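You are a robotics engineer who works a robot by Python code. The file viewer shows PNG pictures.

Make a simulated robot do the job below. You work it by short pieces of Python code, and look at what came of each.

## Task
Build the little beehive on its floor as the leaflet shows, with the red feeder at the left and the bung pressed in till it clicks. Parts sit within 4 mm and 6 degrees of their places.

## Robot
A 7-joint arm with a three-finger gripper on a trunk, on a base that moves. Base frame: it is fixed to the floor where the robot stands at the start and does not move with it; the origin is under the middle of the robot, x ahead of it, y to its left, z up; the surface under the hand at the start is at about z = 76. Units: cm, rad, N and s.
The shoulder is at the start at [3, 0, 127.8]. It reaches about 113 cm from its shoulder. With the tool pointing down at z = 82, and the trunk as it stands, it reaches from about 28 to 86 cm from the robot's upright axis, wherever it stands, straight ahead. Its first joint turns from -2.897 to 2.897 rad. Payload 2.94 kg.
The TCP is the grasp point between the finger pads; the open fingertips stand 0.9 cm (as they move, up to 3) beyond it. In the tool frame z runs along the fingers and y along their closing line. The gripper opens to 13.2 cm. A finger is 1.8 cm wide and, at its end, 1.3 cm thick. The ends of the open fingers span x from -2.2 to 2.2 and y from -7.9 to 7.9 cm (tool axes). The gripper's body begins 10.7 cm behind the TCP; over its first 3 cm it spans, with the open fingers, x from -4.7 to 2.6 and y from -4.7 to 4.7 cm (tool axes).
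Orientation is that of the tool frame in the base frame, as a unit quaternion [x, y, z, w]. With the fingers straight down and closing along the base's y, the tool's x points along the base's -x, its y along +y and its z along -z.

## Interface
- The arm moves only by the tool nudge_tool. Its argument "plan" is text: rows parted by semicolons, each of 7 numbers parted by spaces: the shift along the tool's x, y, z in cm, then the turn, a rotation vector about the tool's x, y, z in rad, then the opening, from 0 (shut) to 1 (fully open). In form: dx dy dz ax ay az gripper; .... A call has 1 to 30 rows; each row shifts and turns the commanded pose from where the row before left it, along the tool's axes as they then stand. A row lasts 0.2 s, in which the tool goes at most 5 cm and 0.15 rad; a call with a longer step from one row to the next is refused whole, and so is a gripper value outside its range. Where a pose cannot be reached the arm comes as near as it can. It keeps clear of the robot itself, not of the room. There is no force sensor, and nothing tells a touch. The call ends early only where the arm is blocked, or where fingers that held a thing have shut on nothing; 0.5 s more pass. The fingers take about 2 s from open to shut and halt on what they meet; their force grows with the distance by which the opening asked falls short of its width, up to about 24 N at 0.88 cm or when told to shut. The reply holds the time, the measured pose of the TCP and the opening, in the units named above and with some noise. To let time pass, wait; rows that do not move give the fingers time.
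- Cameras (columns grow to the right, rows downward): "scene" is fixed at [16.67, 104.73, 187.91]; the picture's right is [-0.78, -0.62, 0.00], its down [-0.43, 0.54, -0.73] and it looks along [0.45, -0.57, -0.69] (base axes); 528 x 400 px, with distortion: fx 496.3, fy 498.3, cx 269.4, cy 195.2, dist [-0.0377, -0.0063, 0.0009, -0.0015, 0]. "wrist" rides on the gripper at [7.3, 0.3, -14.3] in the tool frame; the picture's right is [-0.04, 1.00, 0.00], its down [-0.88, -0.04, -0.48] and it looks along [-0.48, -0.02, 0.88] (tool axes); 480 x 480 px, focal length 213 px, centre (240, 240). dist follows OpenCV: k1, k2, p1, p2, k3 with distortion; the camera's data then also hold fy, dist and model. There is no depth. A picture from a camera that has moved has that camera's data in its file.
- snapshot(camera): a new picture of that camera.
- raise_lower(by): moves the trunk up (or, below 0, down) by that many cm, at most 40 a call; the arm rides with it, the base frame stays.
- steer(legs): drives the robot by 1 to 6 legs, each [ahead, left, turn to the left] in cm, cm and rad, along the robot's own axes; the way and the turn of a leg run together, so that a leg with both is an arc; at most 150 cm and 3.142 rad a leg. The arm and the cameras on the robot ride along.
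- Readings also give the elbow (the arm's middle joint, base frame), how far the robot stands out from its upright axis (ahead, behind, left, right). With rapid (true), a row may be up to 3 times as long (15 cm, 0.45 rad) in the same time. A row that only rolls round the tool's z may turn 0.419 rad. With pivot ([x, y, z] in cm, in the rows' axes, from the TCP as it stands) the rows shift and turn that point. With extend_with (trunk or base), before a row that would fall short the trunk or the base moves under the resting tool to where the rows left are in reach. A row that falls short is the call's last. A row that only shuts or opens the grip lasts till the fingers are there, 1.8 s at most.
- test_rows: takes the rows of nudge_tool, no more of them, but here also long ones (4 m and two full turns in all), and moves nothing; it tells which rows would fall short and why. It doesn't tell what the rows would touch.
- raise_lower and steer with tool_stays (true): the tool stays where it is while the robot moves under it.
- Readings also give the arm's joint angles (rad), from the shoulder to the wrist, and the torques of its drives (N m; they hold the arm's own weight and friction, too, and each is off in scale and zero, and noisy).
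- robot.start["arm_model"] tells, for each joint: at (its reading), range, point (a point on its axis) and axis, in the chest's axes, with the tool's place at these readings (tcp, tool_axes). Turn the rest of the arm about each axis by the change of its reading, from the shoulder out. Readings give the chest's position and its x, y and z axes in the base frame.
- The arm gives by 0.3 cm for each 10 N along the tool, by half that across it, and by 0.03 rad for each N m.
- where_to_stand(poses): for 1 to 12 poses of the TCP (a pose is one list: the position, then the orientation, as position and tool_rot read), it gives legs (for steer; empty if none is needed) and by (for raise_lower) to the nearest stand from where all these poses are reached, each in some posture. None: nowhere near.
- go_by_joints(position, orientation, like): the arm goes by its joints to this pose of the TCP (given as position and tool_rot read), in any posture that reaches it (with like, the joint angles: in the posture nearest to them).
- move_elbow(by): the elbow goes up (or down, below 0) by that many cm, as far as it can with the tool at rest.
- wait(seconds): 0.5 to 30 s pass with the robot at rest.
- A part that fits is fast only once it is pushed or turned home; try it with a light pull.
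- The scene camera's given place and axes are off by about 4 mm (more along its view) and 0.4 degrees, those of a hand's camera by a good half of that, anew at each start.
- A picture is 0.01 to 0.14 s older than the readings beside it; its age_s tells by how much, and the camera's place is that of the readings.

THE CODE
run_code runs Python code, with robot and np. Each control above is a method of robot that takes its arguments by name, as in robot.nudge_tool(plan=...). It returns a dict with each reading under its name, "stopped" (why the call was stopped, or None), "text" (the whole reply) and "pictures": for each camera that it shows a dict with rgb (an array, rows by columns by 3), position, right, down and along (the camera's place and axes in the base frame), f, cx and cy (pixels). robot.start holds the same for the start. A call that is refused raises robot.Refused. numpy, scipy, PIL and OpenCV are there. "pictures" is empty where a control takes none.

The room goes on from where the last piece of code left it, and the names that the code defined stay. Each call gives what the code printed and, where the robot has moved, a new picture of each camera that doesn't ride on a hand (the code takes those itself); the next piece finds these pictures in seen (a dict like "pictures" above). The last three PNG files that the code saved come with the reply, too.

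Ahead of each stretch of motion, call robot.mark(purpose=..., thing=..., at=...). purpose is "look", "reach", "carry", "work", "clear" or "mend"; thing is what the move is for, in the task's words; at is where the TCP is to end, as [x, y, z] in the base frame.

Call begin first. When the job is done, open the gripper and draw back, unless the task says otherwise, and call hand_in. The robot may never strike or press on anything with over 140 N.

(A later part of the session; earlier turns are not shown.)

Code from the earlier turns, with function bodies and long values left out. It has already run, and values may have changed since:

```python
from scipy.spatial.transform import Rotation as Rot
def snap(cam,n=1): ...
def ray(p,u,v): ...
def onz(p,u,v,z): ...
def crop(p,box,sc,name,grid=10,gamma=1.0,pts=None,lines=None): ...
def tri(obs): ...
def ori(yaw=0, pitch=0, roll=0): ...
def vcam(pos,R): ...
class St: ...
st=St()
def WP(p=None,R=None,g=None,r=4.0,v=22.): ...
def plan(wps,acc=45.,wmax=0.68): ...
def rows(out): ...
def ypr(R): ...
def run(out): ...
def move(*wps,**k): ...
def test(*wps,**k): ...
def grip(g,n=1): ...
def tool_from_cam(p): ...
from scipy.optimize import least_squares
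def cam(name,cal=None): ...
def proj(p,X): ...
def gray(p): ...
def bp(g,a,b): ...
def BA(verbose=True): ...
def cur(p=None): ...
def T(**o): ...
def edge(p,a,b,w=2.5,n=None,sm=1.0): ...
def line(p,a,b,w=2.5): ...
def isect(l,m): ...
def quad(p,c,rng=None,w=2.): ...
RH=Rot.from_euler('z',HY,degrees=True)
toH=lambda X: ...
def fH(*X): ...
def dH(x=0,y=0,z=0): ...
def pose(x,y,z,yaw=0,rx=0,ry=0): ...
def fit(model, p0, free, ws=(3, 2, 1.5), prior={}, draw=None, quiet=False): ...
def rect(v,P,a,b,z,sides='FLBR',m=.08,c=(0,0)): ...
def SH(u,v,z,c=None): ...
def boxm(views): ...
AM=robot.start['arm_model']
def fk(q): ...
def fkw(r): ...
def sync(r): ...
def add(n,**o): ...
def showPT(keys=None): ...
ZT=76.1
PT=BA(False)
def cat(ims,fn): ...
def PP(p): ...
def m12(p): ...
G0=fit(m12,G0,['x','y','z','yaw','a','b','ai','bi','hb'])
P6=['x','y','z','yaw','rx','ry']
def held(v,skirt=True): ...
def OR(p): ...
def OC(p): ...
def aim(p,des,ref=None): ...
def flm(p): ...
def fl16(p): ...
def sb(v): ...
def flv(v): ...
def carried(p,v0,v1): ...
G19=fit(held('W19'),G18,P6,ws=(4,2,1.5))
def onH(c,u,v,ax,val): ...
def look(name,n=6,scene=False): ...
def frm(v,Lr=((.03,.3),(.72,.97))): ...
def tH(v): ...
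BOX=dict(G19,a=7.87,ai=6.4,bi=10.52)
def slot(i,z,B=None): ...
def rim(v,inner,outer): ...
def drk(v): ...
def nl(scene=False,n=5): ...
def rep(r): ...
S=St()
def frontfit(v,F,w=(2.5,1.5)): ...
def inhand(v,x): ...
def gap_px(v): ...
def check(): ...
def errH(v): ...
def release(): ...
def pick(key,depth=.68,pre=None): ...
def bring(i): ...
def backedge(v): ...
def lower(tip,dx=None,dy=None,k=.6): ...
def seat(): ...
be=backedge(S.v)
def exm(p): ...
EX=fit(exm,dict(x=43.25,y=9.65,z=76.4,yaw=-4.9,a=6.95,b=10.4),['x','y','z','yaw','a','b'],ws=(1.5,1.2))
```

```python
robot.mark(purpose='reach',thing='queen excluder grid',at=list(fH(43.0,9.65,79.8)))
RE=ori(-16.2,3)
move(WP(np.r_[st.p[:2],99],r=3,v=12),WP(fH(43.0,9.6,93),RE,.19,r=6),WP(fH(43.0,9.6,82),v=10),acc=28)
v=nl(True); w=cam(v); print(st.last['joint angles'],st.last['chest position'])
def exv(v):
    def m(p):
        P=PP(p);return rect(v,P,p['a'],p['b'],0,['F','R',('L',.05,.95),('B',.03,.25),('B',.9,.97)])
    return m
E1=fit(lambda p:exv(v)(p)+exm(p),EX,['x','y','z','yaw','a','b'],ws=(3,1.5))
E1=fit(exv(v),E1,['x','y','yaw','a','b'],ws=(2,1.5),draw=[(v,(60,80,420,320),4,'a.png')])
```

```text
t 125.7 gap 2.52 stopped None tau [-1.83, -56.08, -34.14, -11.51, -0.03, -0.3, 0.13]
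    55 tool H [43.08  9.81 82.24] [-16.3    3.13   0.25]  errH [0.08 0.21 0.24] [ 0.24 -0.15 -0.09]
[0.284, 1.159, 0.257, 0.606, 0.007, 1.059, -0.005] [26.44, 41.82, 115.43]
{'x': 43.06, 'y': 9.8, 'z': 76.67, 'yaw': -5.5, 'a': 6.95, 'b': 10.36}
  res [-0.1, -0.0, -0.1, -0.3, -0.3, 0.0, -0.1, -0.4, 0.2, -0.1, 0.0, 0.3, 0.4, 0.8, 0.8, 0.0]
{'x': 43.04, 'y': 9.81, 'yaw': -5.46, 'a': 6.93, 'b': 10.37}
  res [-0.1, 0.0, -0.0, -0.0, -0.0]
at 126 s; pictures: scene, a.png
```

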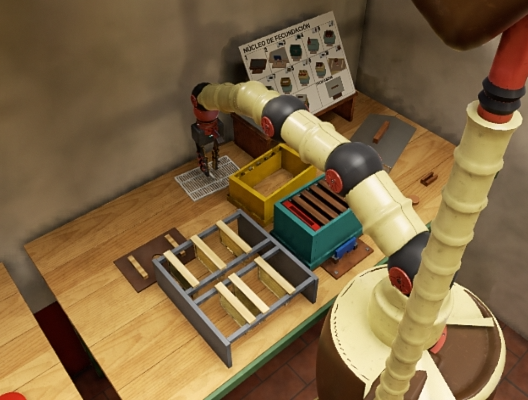

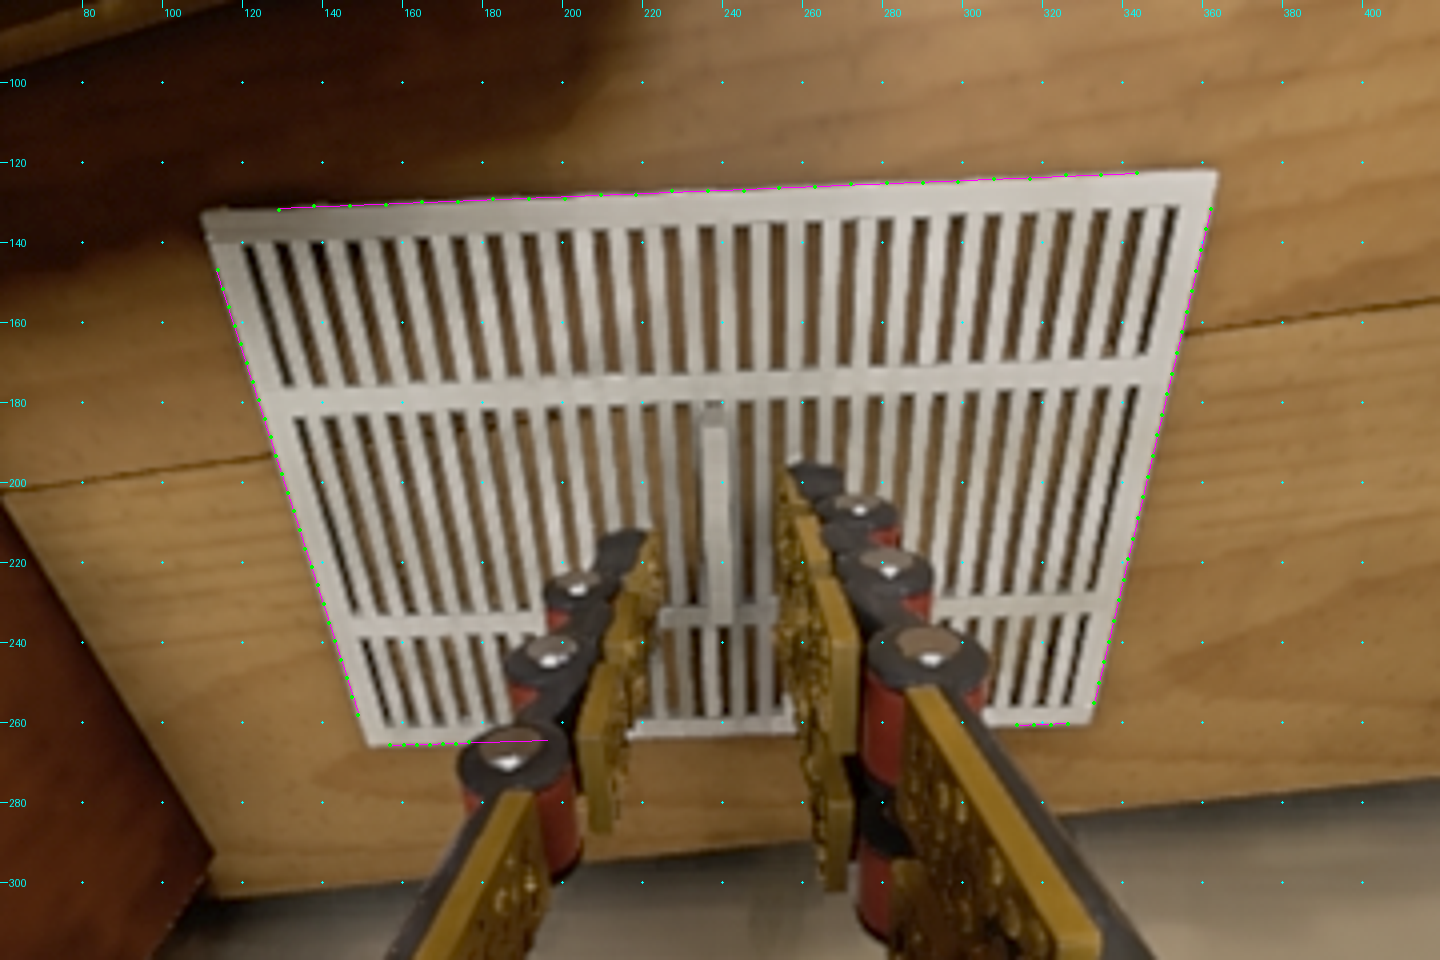

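```python
move(WP(fH(42.9,9.63,79.8),ori(-16.35,3),v=5),acc=15)
grip(0.); vg=nl()
E2=fit(exv(vg),E1,['x','y','yaw','a','b'],ws=(3,1.5)); assert st.last['finger_gap']>.25
t,R=aim(E2,dict(x=BOX['x'],y=BOX['y'],z=BOX['z']+1.3),cam(vg)['tool']); t=t-RH.apply([-.05,.12,-.05]); print(toH(t),ypr(R))
robot.mark(purpose='carry',thing='queen excluder grid',at=list(t-[0,0,1.4]))
move(WP(fH(42,9.6,99.5),r=5,v=15),WP(np.r_[t[:2],99.5],R,r=2.5,v=20),WP(t,v=4),acc=25)
v=nl(True)
E3=fit(exv(v),carried(E2,vg,v),P6,ws=(3,1.5),draw=[(v,(40,80,440,320),4,'a.png')]); print(carried(E2,vg,v))
B3=fit(rim(v,[],[('F',.02,.98),('R',.05,.95),('L',.05,.95),('B',.02,.2)]),BOX,['x','y','yaw'],ws=(3,1.5),draw=[(v,(40,80,440,320),4,'b.png')])
```

```text
t 126.8 gap 2.52 stopped None tau [-1.42, -56.88, -33.95, -10.87, -0.02, -0.44, 0.15]
t 128.6 gap 0.6 stopped None tau [-1.39, -56.9, -35.3, -12.26, -0.08, -0.29, 0.08]
    56 tool H [42.99  9.7  79.87] [-16.23   2.97   0.3 ]  errH [0.09 0.07 0.07] [0.3  0.   0.13]
{'x': 43.03, 'y': 9.7, 'yaw': -5.27, 'a': 6.9, 'b': 10.32}
  res [-0.0, -0.0, 0.0, 0.0, -0.1]
[ 0.1   0.02 96.31] [-10.96   2.97   0.3 ]
t 133.9 gap 0.6 stopped None tau [-1.84, -24.91, -26.0, -8.6, 0.05, -0.36, 0.17]
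    57 tool H [ 0.1   0.08 96.28] [-11.23   3.35   0.38]  errH [-0.    0.06 -0.03] [ 0.08 -0.38 -0.26]
{'x': 0.13, 'y': 0.1, 'z': 93.09, 'yaw': -0.26, 'rx': -0.02, 'ry': -0.51}
  res [-0.0, 0.0, -0.0, -0.0, -0.1]
{'x': np.float64(0.16052791063605712), 'y': np.float64(0.09182670242844437), 'z': np.float64(93.07849298440281), 'yaw': np.float64(-0.2641231080489148), 'a': np.float64(6.899009372741124), 'b': np.float64(10.323270522980215), 'ry': np.float64(-0.37746442044848943), 'rx': np.float64(0.07851793800637123)}
{'x': 0.12, 'y': 0.26, 'yaw': 0.11}
  res [0.0, 0.9, -0.3, 1.1]
at 134 s; pictures: scene, a.png, b.png
```

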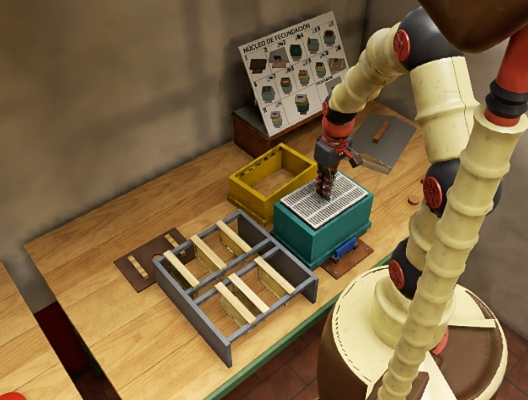

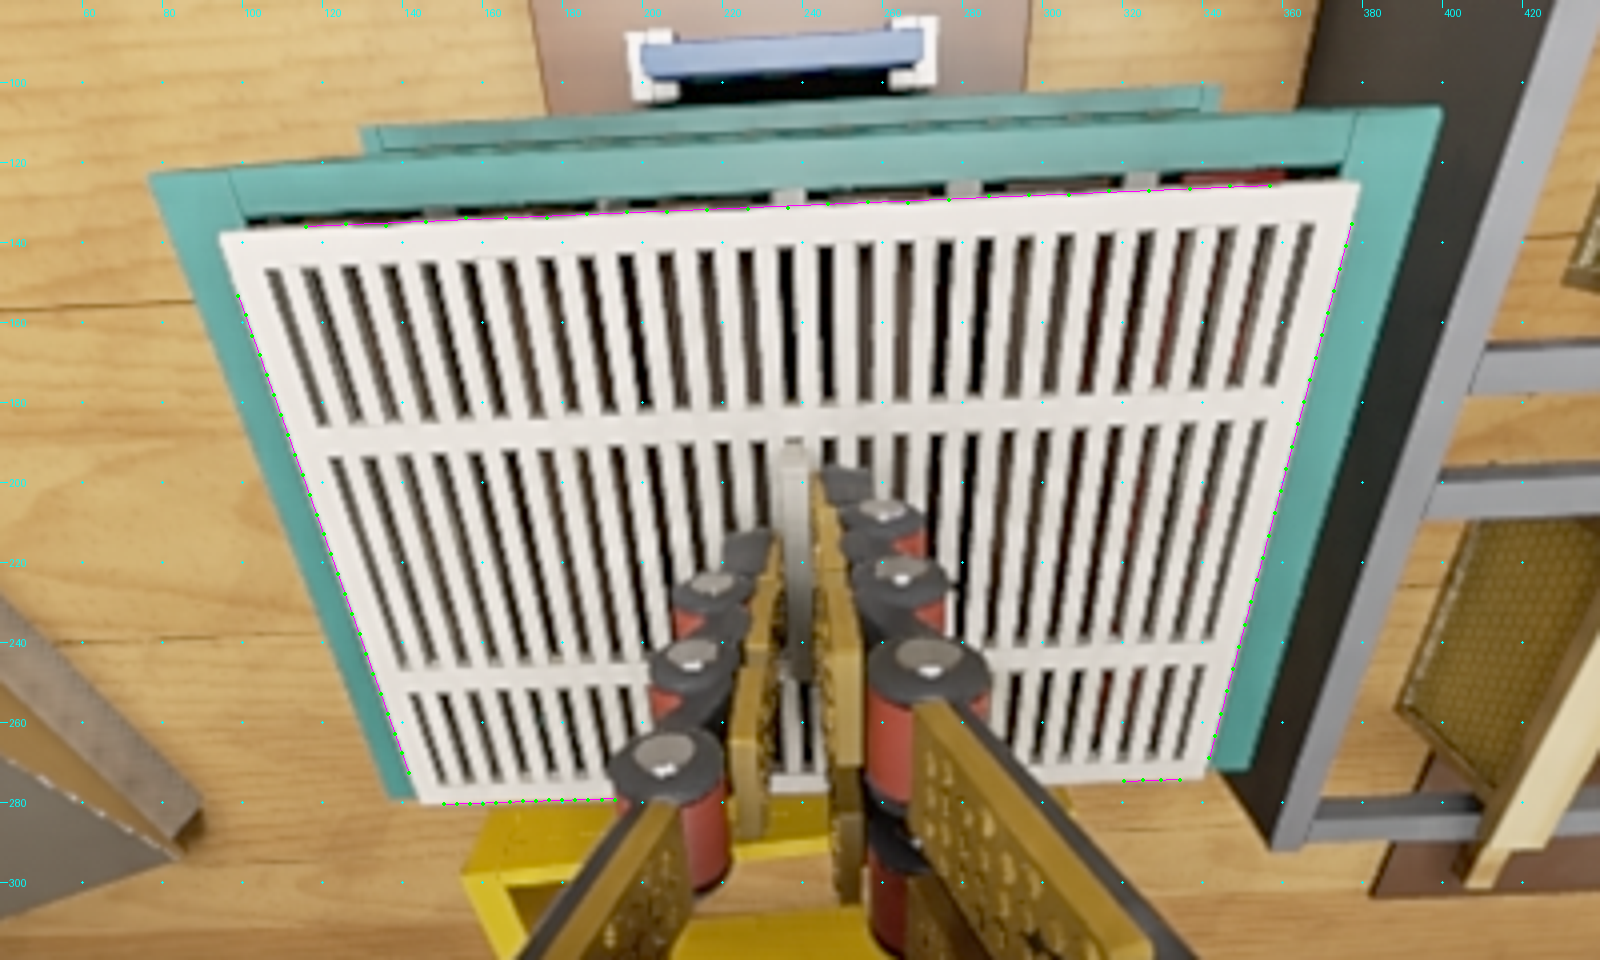

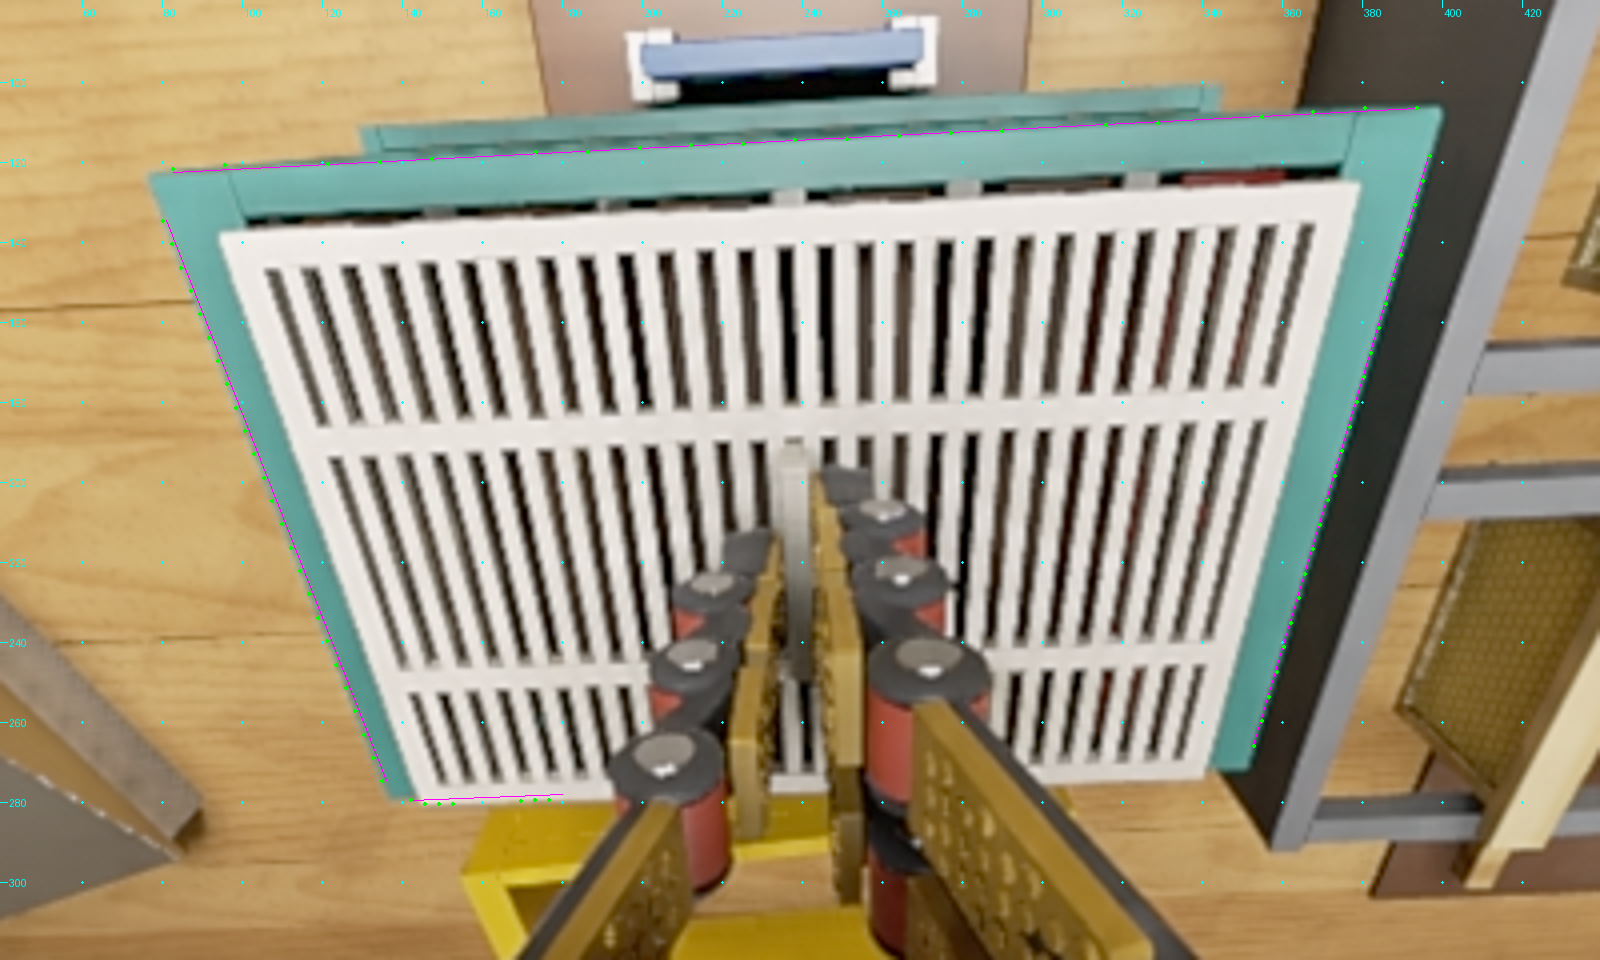

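```python
rimo=lambda v:rim(v,[('F',.03,.97)],[('F',.02,.98),('R',.05,.95),('L',.05,.95)])
B3=fit(rimo(v),BOX,['x','y','z','yaw'],ws=(2,1.5))
t,R=aim(dict(E3,ry=-.4,rx=0),dict(x=B3['x']-.04,y=B3['y'],z=E3['z']-.3,yaw=B3['yaw']-.08)); print(toH(t)-toH(st.p))
move(WP(t,R,r=.2,v=2),WP(t-[0,0,1.0],v=2.5),acc=10)
v=nl(True)
E4=fit(exv(v),carried(E2,vg,v),P6,ws=(2,1.2)); print(carried(E2,vg,v))
B4=fit(rim(v,[],[('F',.02,.98),('R',.05,.95),('L',.05,.95)]),BOX,['x','y','z','yaw'],ws=(3,1.5))
crop(cam(v),(50,90,430,310),4,'a.png',grid=20);
```

```text
{'x': 0.12, 'y': 0.23, 'z': 91.84, 'yaw': 0.0}
  res [0.0, 0.0, -0.0, -0.0]
[-0.03  0.12 -0.3 ]
t 135.1 gap 0.6 stopped None tau [-2.04, -22.96, -25.28, -8.14, 0.06, -0.2, 0.01]
    58 tool H [ 0.02  0.21 95.03] [-11.01   2.97   0.23]  errH [-0.05  0.06  0.02] [-0.07 -0.4  -0.23]
{'x': 0.05, 'y': 0.21, 'z': 91.86, 'yaw': -0.01, 'rx': -0.13, 'ry': 0.03}
  res [0.0, 0.0, -0.0, -0.0, -0.1]
{'x': np.float64(0.056518667016933886), 'y': np.float64(0.2119098647775373), 'z': np.float64(91.83179366912019), 'yaw': np.float64(-0.04993216023793031), 'a': np.float64(6.899009372741124), 'b': np.float64(10.323270522980215), 'ry': np.float64(-0.0009933314778493396), 'rx': np.float64(-0.06545282044975557)}
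{'x': 0.09, 'y': 0.21, 'z': 91.84, 'yaw': -0.01}
  res [0.0, 0.0, -0.0]
at 135 s; pictures: scene, a.png
```

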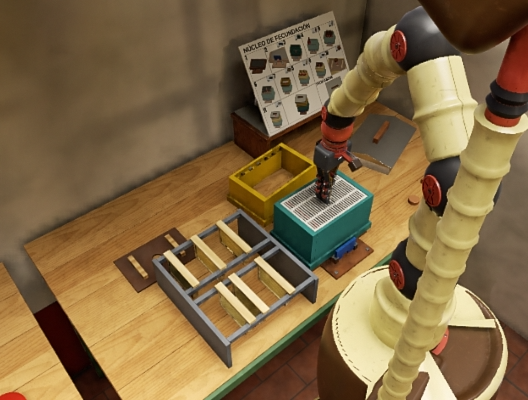

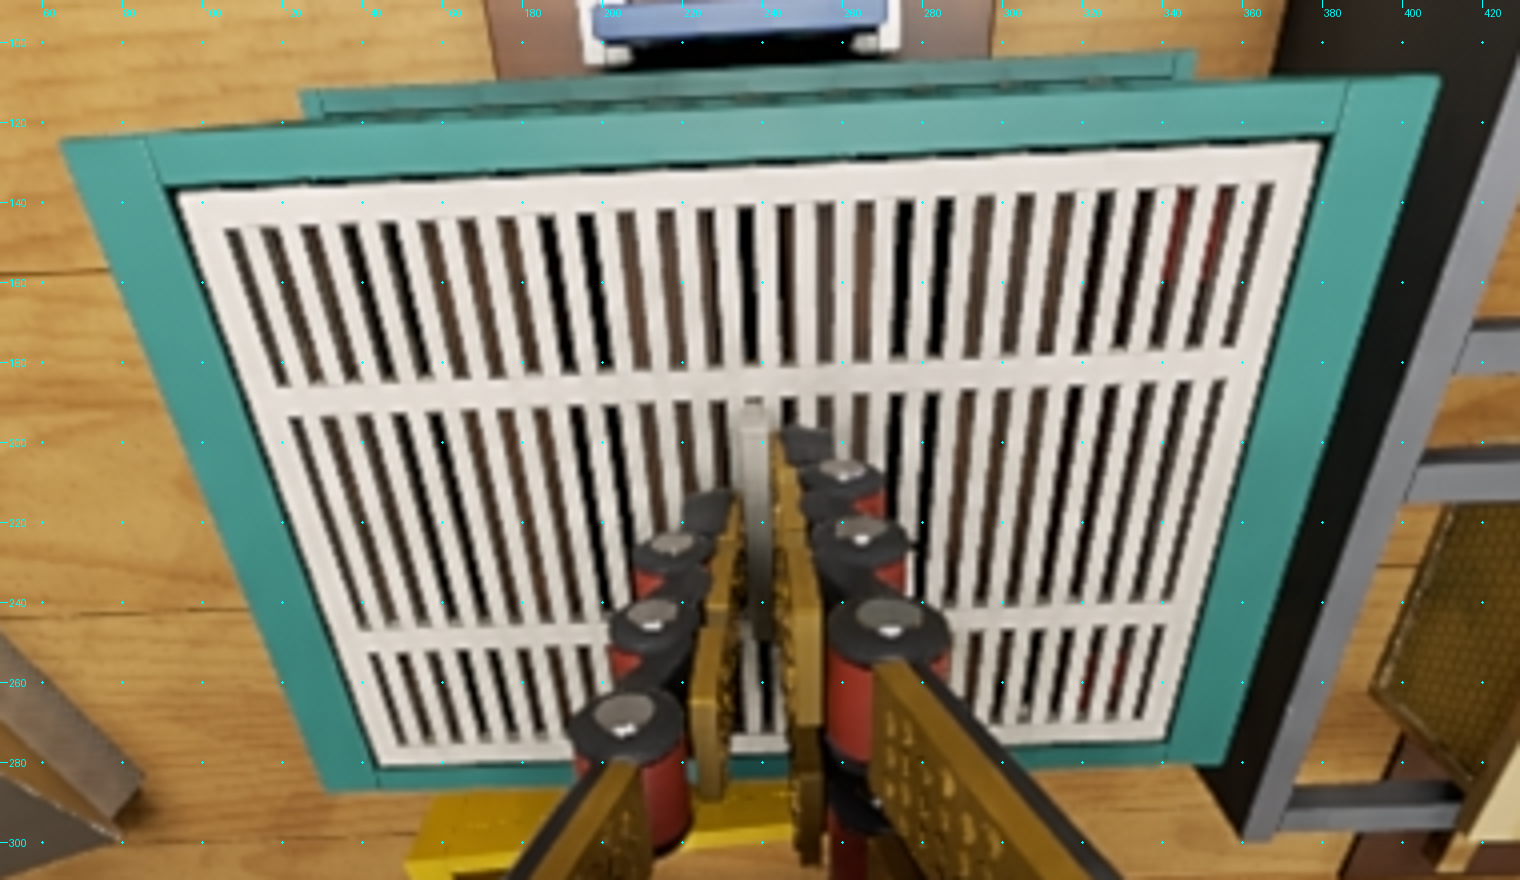

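```python
move(WP(dH(0,0,-.1),v=2))
robot.mark(purpose='clear',thing='queen excluder grid',at=list(dH(0,0,4)))
grip(.19); v=nl()
E5=fit(exv(v),E4,P6,ws=(2,1.2)); B5=fit(rim(v,[],[('F',.02,.98),('R',.05,.95),('L',.05,.95)]),BOX,['x','y','z','yaw'],ws=(3,1.5))
crop(cam(v),(50,90,430,310),3,'b.png',grid=20)
def ym(p):
    P=PP(p);return rect('W9',P,p['a'],p['b'],0,[('R',.05,.9),('B',.1,.95),'L'])+rect('W9',P,p['a']-.8,p['bi'],0,['R','L'])+rect('S0',P,p['a'],p['b'],0,'RB')+rect('S0',P,p['a']-.8,p['bi'],0,'R')+rect('W9',P,p['ai'],p['bi'],ZT+.85-p['z'],['B',('L',.3,.95)])
Y0=fit(ym,dict(G0,x=23.6,y=-1.5,z=86.2,yaw=5.2),['x','y','z','yaw'],ws=(2,1.5)); Y0['hb']=Y0['z']-ZT-.85
g=PP(Y0)([-7.07,0,-4.55]); print(toH(g))
assert E5['z']<B5['z']+.1 and abs(E5['rx'])<.6 and abs(E5['ry'])<.8
robot.mark(purpose='reach',thing='yellow super box',at=list(g))
g=g-RH.apply([-.03,.12,-.05])
move(WP(np.r_[st.p[:2],99.5],r=2,v=12),WP(np.r_[g[:2],99.5],ori(79+Y0['yaw']),.33,r=4),WP(np.r_[g[:2],91],v=10),acc=30)
v=nl(True)
def y2(p):
    P=PP(p);return rect(v,P,p['a'],p['b'],0,['R','B',('L',.05,.4)])+rect(v,P,p['a']-.8,p['bi'],0,['R',('L',.05,.4)])+rect(v,P,p['ai'],p['bi'],-p['hb'],[('R',.45,.95),'B'])
Y1=fit(y2,Y0,['x','y','z','yaw','hb'],ws=(3,2,1.5),draw=[(v,(0,20,330,330),4,'a.png')]); print(toH(PP(Y1)([-7.07,0,-4.55])))
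```

```text
t 135.5 gap 0.6 stopped None tau [-0.97, -21.72, -23.28, -7.38, -0.21, -0.19, 0.14]
t 136.5 gap 2.48 stopped None tau [-2.54, -25.14, -25.88, -8.29, -0.03, -0.34, 0.1]
    59 tool H [-0.    0.27 94.91] [-10.98   2.91   0.45]  errH [-0.07  0.12  0.  ] [ 0.15 -0.34 -0.2 ]
{'x': 0.04, 'y': 0.28, 'z': 91.88, 'yaw': 0.04, 'rx': -0.01, 'ry': -0.05}
  res [0.0, 0.0, -0.0, -0.1, -0.1]
{'x': 0.08, 'y': 0.32, 'z': 91.85, 'yaw': -0.01}
  res [0.1, 0.0, 0.0]
{'x': 23.77, 'y': -1.46, 'z': 86.15, 'yaw': 5.29}
  res [0.1, 0.1, -0.1, 0.0, 0.1, -0.1, -0.4, -0.3, -0.3, -0.5]
[16.73 -2.11 81.6 ]
t 140.7 gap 4.22 stopped None tau [-1.85, -38.59, -29.53, -9.71, 0.03, -0.34, 0.07]
    60 tool H [16.82 -2.42 90.9 ] [84.07 -0.16 -0.13]  errH [ 0.06 -0.19 -0.1 ] [-0.15 -0.15 -0.22]
{'x': 23.62, 'y': -1.53, 'z': 86.07, 'yaw': 5.29, 'hb': 9.22}
  res [-0.2, 0.0, -0.3, 0.2, 0.2, 0.2, -0.0]
[16.58 -2.19 81.52]
at 141 s; pictures: scene, b.png, a.png
```

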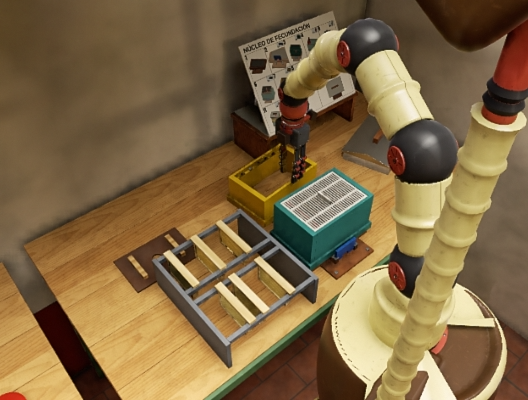

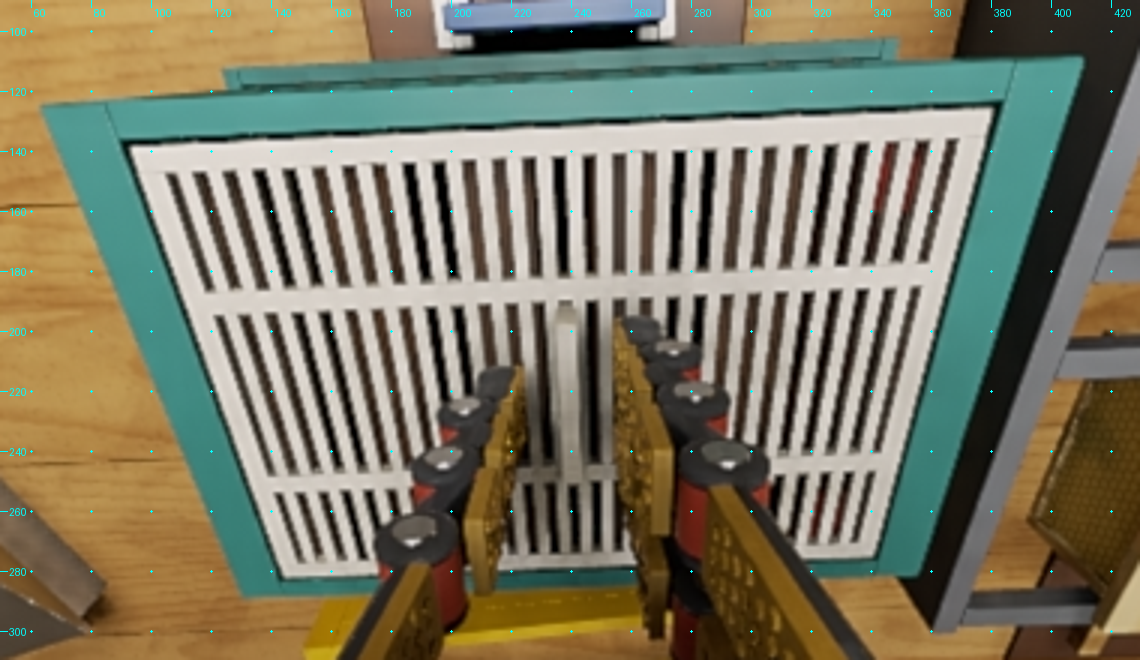

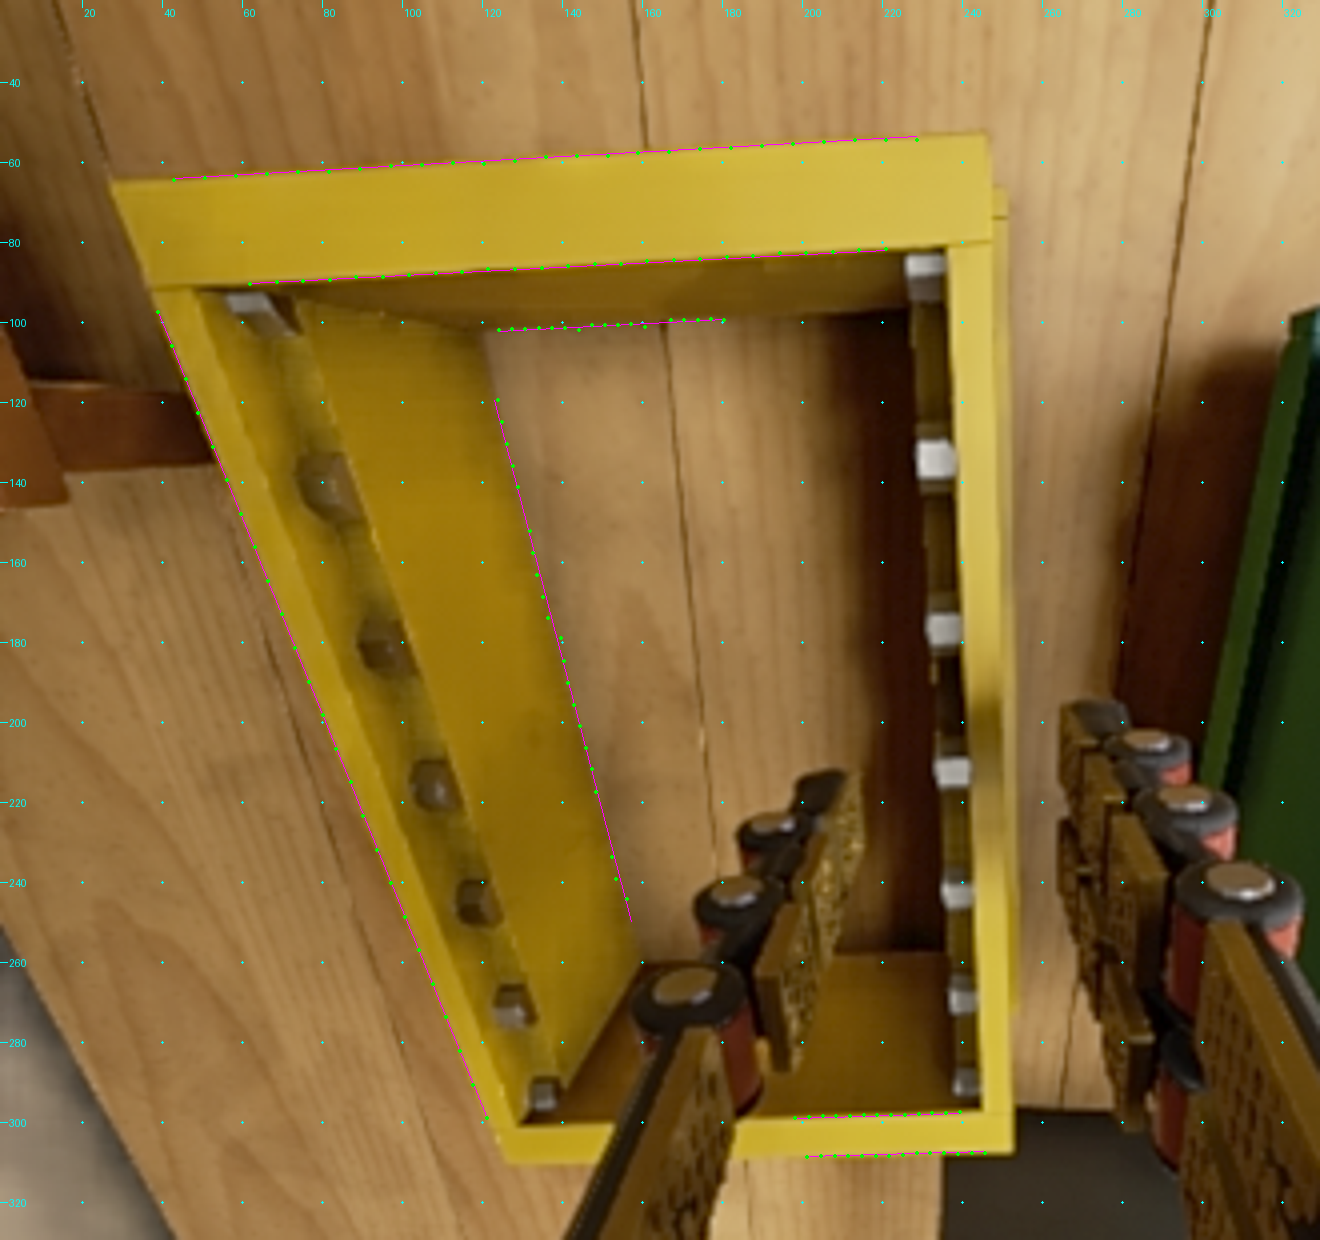

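```python
print('stand corner',SH(16.5,145,88,cam(v)),SH(0,102,88,cam(v)),'skirt corner',toH(PP(Y1)([8.6,-12.8,-10])))
move(WP(fH(16.62,-2.15,88),ori(84.4),r=2,v=12),WP(fH(16.62,-2.15,81.65),g=.28,v=12),acc=30)
grip(0.); vg=nl(); assert 1.4<st.last['finger_gap']<1.8
Y2=fit(held(vg),Y1,P6,ws=(5,3,2))
t,R=aim(dict(Y2,ry=Y2['ry']+1.3,x=Y2['x']+.1,z=Y2['z']-.15),dict(x=BOX['x'],y=BOX['y'],z=91.8+9.2+.85+1.5),cam(vg)['tool']); t=t-RH.apply([-.12,.05,-.05]); print(toH(t),ypr(R))
robot.mark(purpose='carry',thing='yellow super box',at=list(t-[0,0,2.3]))
move(WP(dH(0,0,1.8),r=1,v=6),WP(dH(-2.2,0,5.5),r=1.5,v=10),WP(dH(-2.2,0.5,21),ori(82,0,-1),r=3,v=14),WP(np.r_[t[:2],st.p[2]+21],R,r=2,v=16),WP(t,v=4),acc=22)
v=nl(True)
Y3=fit(held(v),dict(carried(Y2,vg,v),ry=0),P6,ws=(5,3,2),draw=[(v,(0,0,330,380),3,'a.png')])
crop(cam('S'+v[1:]),(250,110,400,280),6,'b.png',gamma=.7);
```

```text
stand corner [33.71 -7.71 88.  ] [ 33.63 -10.41  88.  ] skirt corner [ 33.36 -13.49  76.07]
t 142.3 gap 3.76 stopped None tau [-1.8, -41.27, -28.9, -7.82, -0.09, -0.38, 0.08]
t 143.5 gap 1.57 stopped None tau [-1.29, -41.17, -30.05, -8.42, -0.07, -0.49, 0.02]
    61 tool H [16.56 -2.13 81.71] [84.51  0.18 -0.43]  errH [-0.06  0.02  0.06] [ 0.22 -0.41  0.11]
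{'x': 23.62, 'y': -1.46, 'z': 86.13, 'yaw': 5.36, 'rx': 0.01, 'ry': -0.36}
  res [0.0, -0.0, -0.0, 0.1, 0.0]
[-6.91  0.11 99.01] [79.15  0.17 -1.36]
t 148.2 gap 1.57 stopped None tau [-2.01, -20.17, -26.12, -10.34, -0.08, -0.62, 0.08]
    62 tool H [-7.13  0.11 98.98] [79.28  0.07 -1.47]  errH [-0.22  0.01 -0.04] [-0.09 -0.1   0.13]
{'x': -0.04, 'y': 0.26, 'z': 103.66, 'yaw': -0.09, 'rx': -0.44, 'ry': 1.06}
  res [0.1, -0.1, -0.1, 0.2, -0.0]
at 148 s; pictures: scene, a.png, b.png
```

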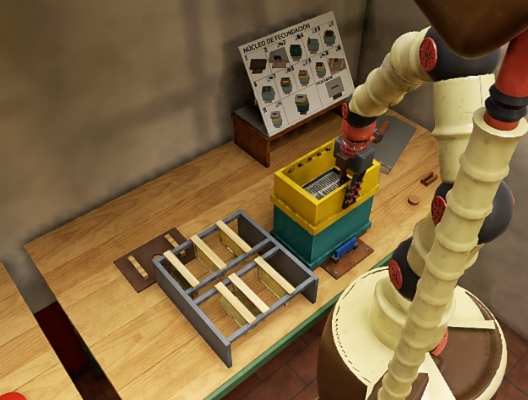

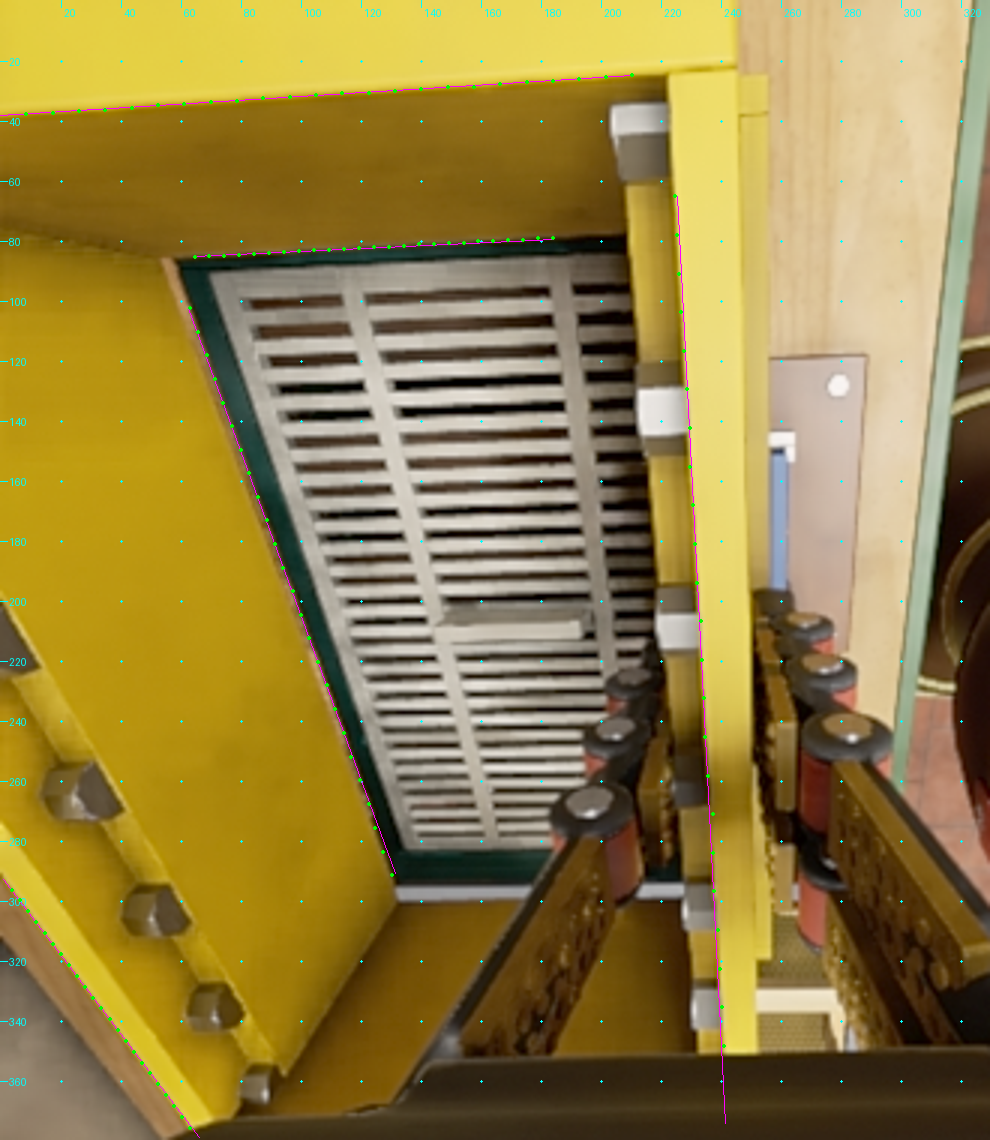

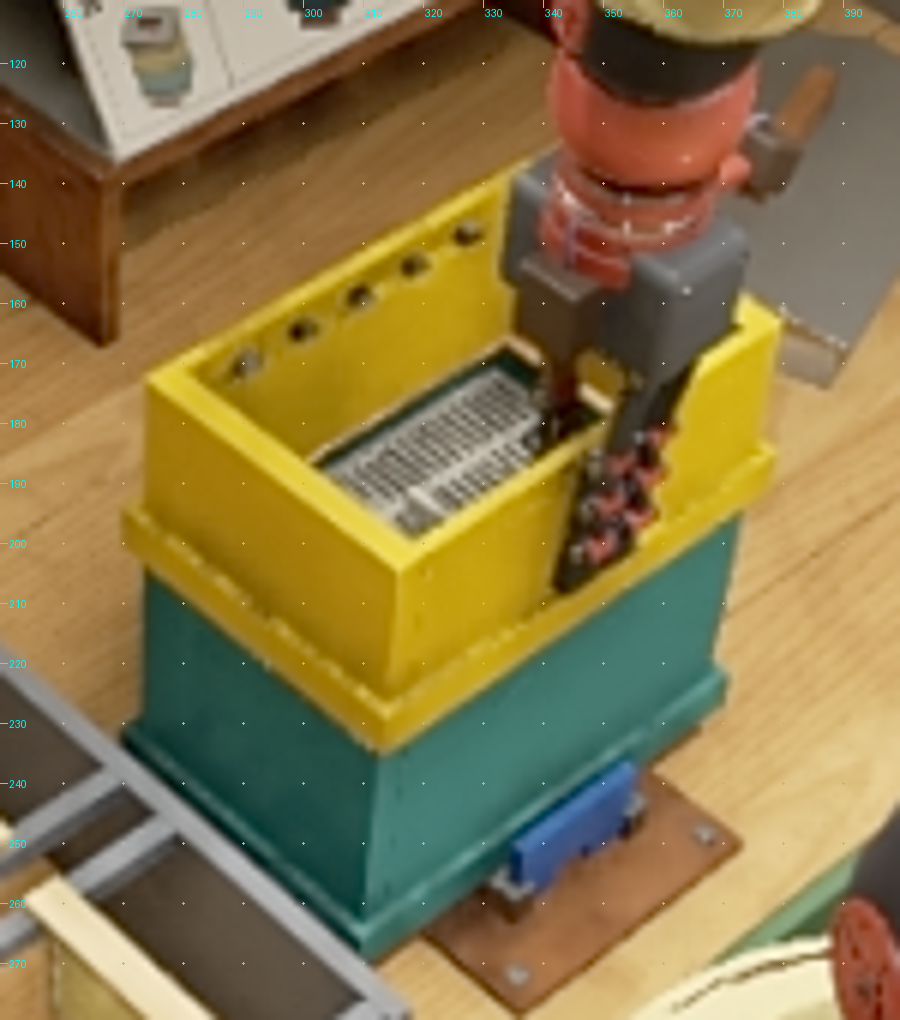

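```python
def heldy(v,B=True):
    def m(p):
        P=PP(p)
        return rect(v,P,p['a'],p['b'],0,[('B',.55,.95)])+rect(v,P,p['a']-.8,p['bi'],0,[('F',.05,.95),('R',.03,.55)])+rect(v,P,p['ai'],p['bi'],-p['hb'],[('R',.25,.95),('L',.6,.97)]+([('B',.01,.2)] if B else []))
    return m
Ya=fit(heldy(vg),Y2,P6,ws=(2,1.5))
Y3=fit(heldy(v),dict(carried(Y2,vg,v),ry=-.2,z=103.55),P6,ws=(2.5,1.5),draw=[(v,(0,0,330,380),3,'a.png')])
def grn(v):
    def m(p):
        P=PP(p);return rect(v,P,p['a'],p['b'],0,[('B',.15,.6),('L',.6,.95)])
    return m
def exg(v):
    def m(p):
        P=PP(p);return rect(v,P,p['a'],p['b'],0,[('B',.05,.95),('L',.6,.95),('R',.2,.95)])
    return m
B6=fit(grn(v),dict(BOX,z=91.82),['x','y'],ws=(2,1.5))
E6=fit(exg(v),dict(E5,x=.05,y=.12,z=91.85,rx=0,ry=0),['x','y','z','yaw'],ws=(2,1.5))
print(SH(279,128,PT['scR'][2],cam(v)),toH(PT['scR']))
fit(sb('S'+v[1:]),Y3,['x','y','yaw'],ws=(1.2,1.2));fit(sb('S19'),G19,['x','y','yaw'],ws=(1.2,1.2));
```

```text
{'x': 23.62, 'y': -1.45, 'z': 86.15, 'yaw': 5.35, 'rx': -0.08, 'ry': -0.2}
  res [0.1, -0.0, -0.0, 0.1, 0.2, -0.1]
{'x': -0.04, 'y': 0.29, 'z': 103.7, 'yaw': -0.11, 'rx': -0.53, 'ry': 1.3}
  res [0.0, -0.1, -0.1, 0.2, -0.8, -0.0]
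{'x': 0.17, 'y': 0.04}
  res [0.0, 0.0]
{'x': 0.34, 'y': 0.23, 'z': 91.68, 'yaw': -0.17}
  res [0.0, 0.0, 0.0]
[-12.71  -6.67  76.95] [-12.75  -6.58  76.95]
{'x': -0.12, 'y': 0.43, 'yaw': -0.17}
  res [0.0, 0.2, 0.3, -0.6, -0.1, -0.3]
{'x': 0.03, 'y': 0.15, 'yaw': -0.28}
  res [-0.1, 0.2, 0.1, 0.2, -0.2, None]
at 148 s; pictures: a.png
```

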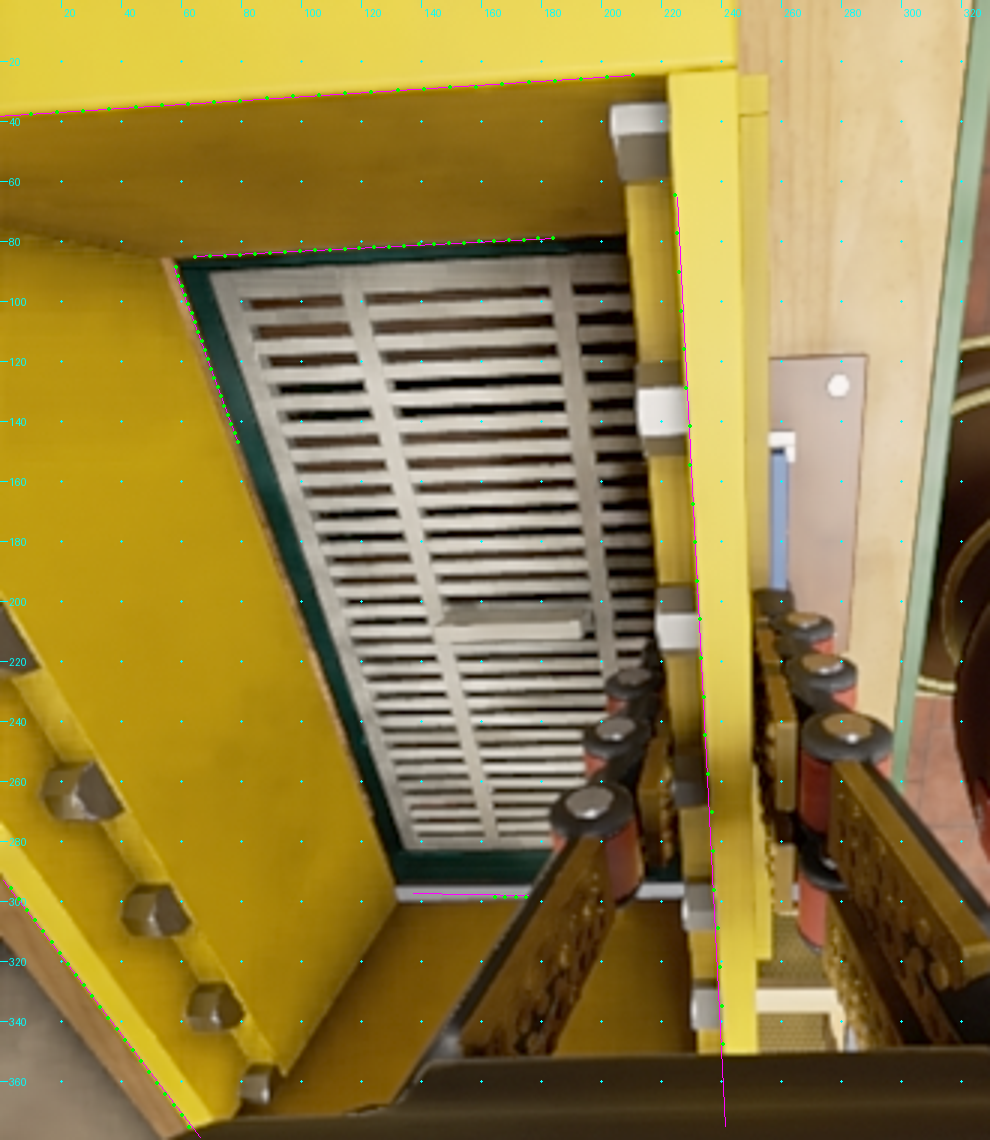

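```python
def fitp(model,p0,free,pts,ws=(2.5,1.5),wt=3):
    p=dict(p0)
    for w in ws:
        segs=model(p);cams={s[0]:cam(s[0]) for s in segs+pts};E=[edge(cams[v],*proj(cams[v],np.array([A,B])),w) for v,A,B in segs]
        def f(x,split=False):
            q=dict(p);q.update(zip(free,x));r=[]
            for (v,A,B),e in zip(model(q),E):
                a,b=proj(cams[v],np.array([A,B]));d=(b-a)/np.linalg.norm(b-a);r.append((e-a)@[-d[1],d[0]])
            rp=[proj(cams[v],PP(q)(L(q)))[0]-uv for v,L,uv in pts]
            return (r,rp) if split else np.concatenate(r+rp*wt*3)
        s=least_squares(f,[p[k] for k in free],loss='soft_l1',f_scale=.5);p.update(zip(free,s.x))
    r,rp=f(s.x,True);print({k:round(float(p[k]),2) for k in free},[round(float(np.median(a)),1) if len(a) else None for a in r],rp);return p
cBR=lambda p:[p['ai'],-p['bi'],-p['hb']]; cBL=lambda p:[p['ai'],p['bi'],-p['hb']]
Y3=fitp(heldy(v,False),dict(Y3),P6,[(v,cBR,(53.5,85.5)),(v,cBL,(131.8,300.4))])
fit(heldy(v,False),Y3,P6,ws=(1.5,1.5))
fit(sb('S'+v[1:]),Y3,['x','y','yaw'],ws=(1.2,1.2));
P=PP(Y3)
cat([crop(cam(v),(40,70,90,120),12,'a.png',pts=[P(cBR(Y3))]),crop(cam(v),(105,265,155,315),12,'a.png',pts=[P(cBL(Y3))])],'a.png')
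```

```text
{'x': -0.02, 'y': 0.17, 'z': 103.44, 'yaw': 0.19, 'rx': -0.11, 'ry': -0.41} [-0.0, 0.1, -0.1, 0.2, None] [array([-0.16,  0.21]), array([ 0.43, -3.05])]
{'x': -0.03, 'y': 0.2, 'z': 103.5, 'yaw': 0.23, 'rx': -0.3, 'ry': -0.16}
  res [0.1, 0.0, -0.0, 0.1, None]
{'x': -0.07, 'y': 0.27, 'yaw': 0.21}
  res [-0.0, 0.2, 0.2, 0.4, -0.2, -0.2]
at 148 s; pictures: a.png
```

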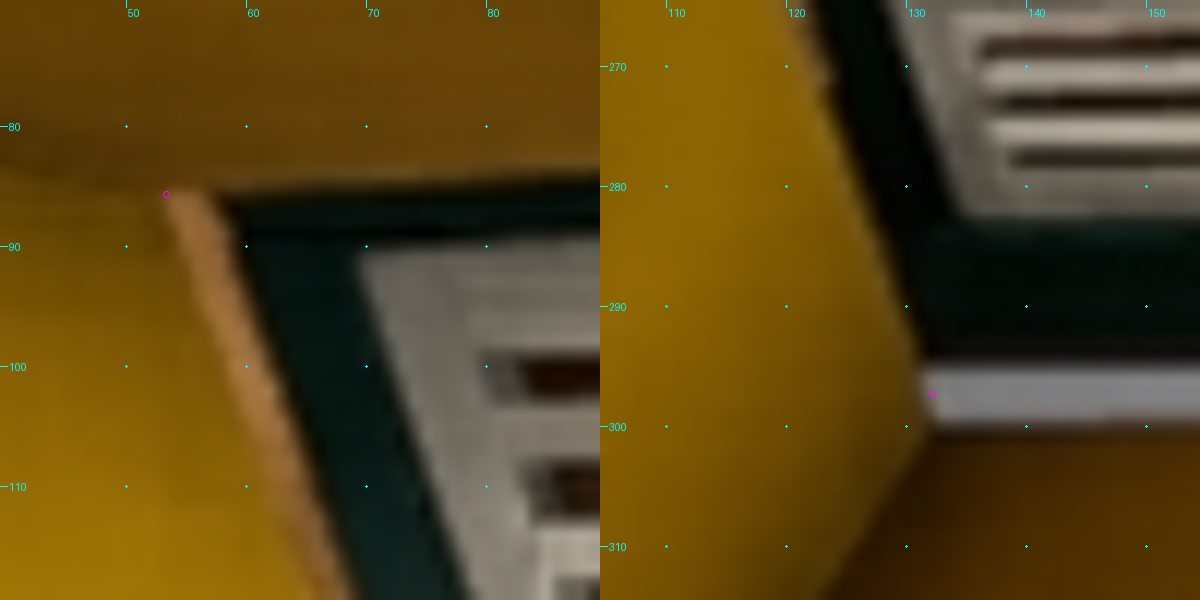

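```python
Y3.update(rx=0,ry=0); vy=v
t,R=aim(Y3,dict(x=Y3['x']+.12,y=Y3['y']-.14,z=102.15,yaw=Y3['yaw']-.3)); move(WP(t,R,v=3),acc=12)
v=nl(True)
Y4=carried(Y3,vy,v); print({k:round(Y4[k],2) for k in P6})
E7=fit(exg(v),E6,['x','y','yaw'],ws=(2,1.5))
E7=fit(lambda p:exg(v)(p)[:2],E6,['x','y','yaw'],ws=(2,1.5))
fit(sb('S'+v[1:]),Y4,['x','y','yaw'],ws=(1.2,1.2));
crop(cam(v),(0,0,330,380),3,'a.png',gamma=.7,grid=20,pts=[PT['scR']])
crop(cam('S'+v[1:]),(250,110,400,280),6,'b.png',gamma=.7);
```

```text
t 149.3 gap 1.57 stopped None tau [-1.45, -21.69, -26.29, -9.46, -0.02, -0.77, 0.1]
    63 tool H [-6.91  0.02 97.66] [78.81  0.14 -1.59]  errH [-0.12  0.01 -0.06] [-0.03 -0.23 -0.05]
{'x': np.float64(0.19), 'y': np.float64(0.01), 'z': np.float64(102.14), 'yaw': np.float64(-0.28), 'rx': np.float64(0.07), 'ry': np.float64(-0.13)}
{'x': 0.35, 'y': 0.11, 'yaw': -0.08}
  res [0.0, -0.4, 0.4]
{'x': 0.35, 'y': 0.19, 'yaw': -0.12}
  res [0.0, 0.0]
{'x': 0.09, 'y': 0.16, 'yaw': -0.32}
  res [-0.1, 0.2, 0.1, 0.1, -0.1, -0.1]
at 149 s; pictures: scene, a.png, b.png
```

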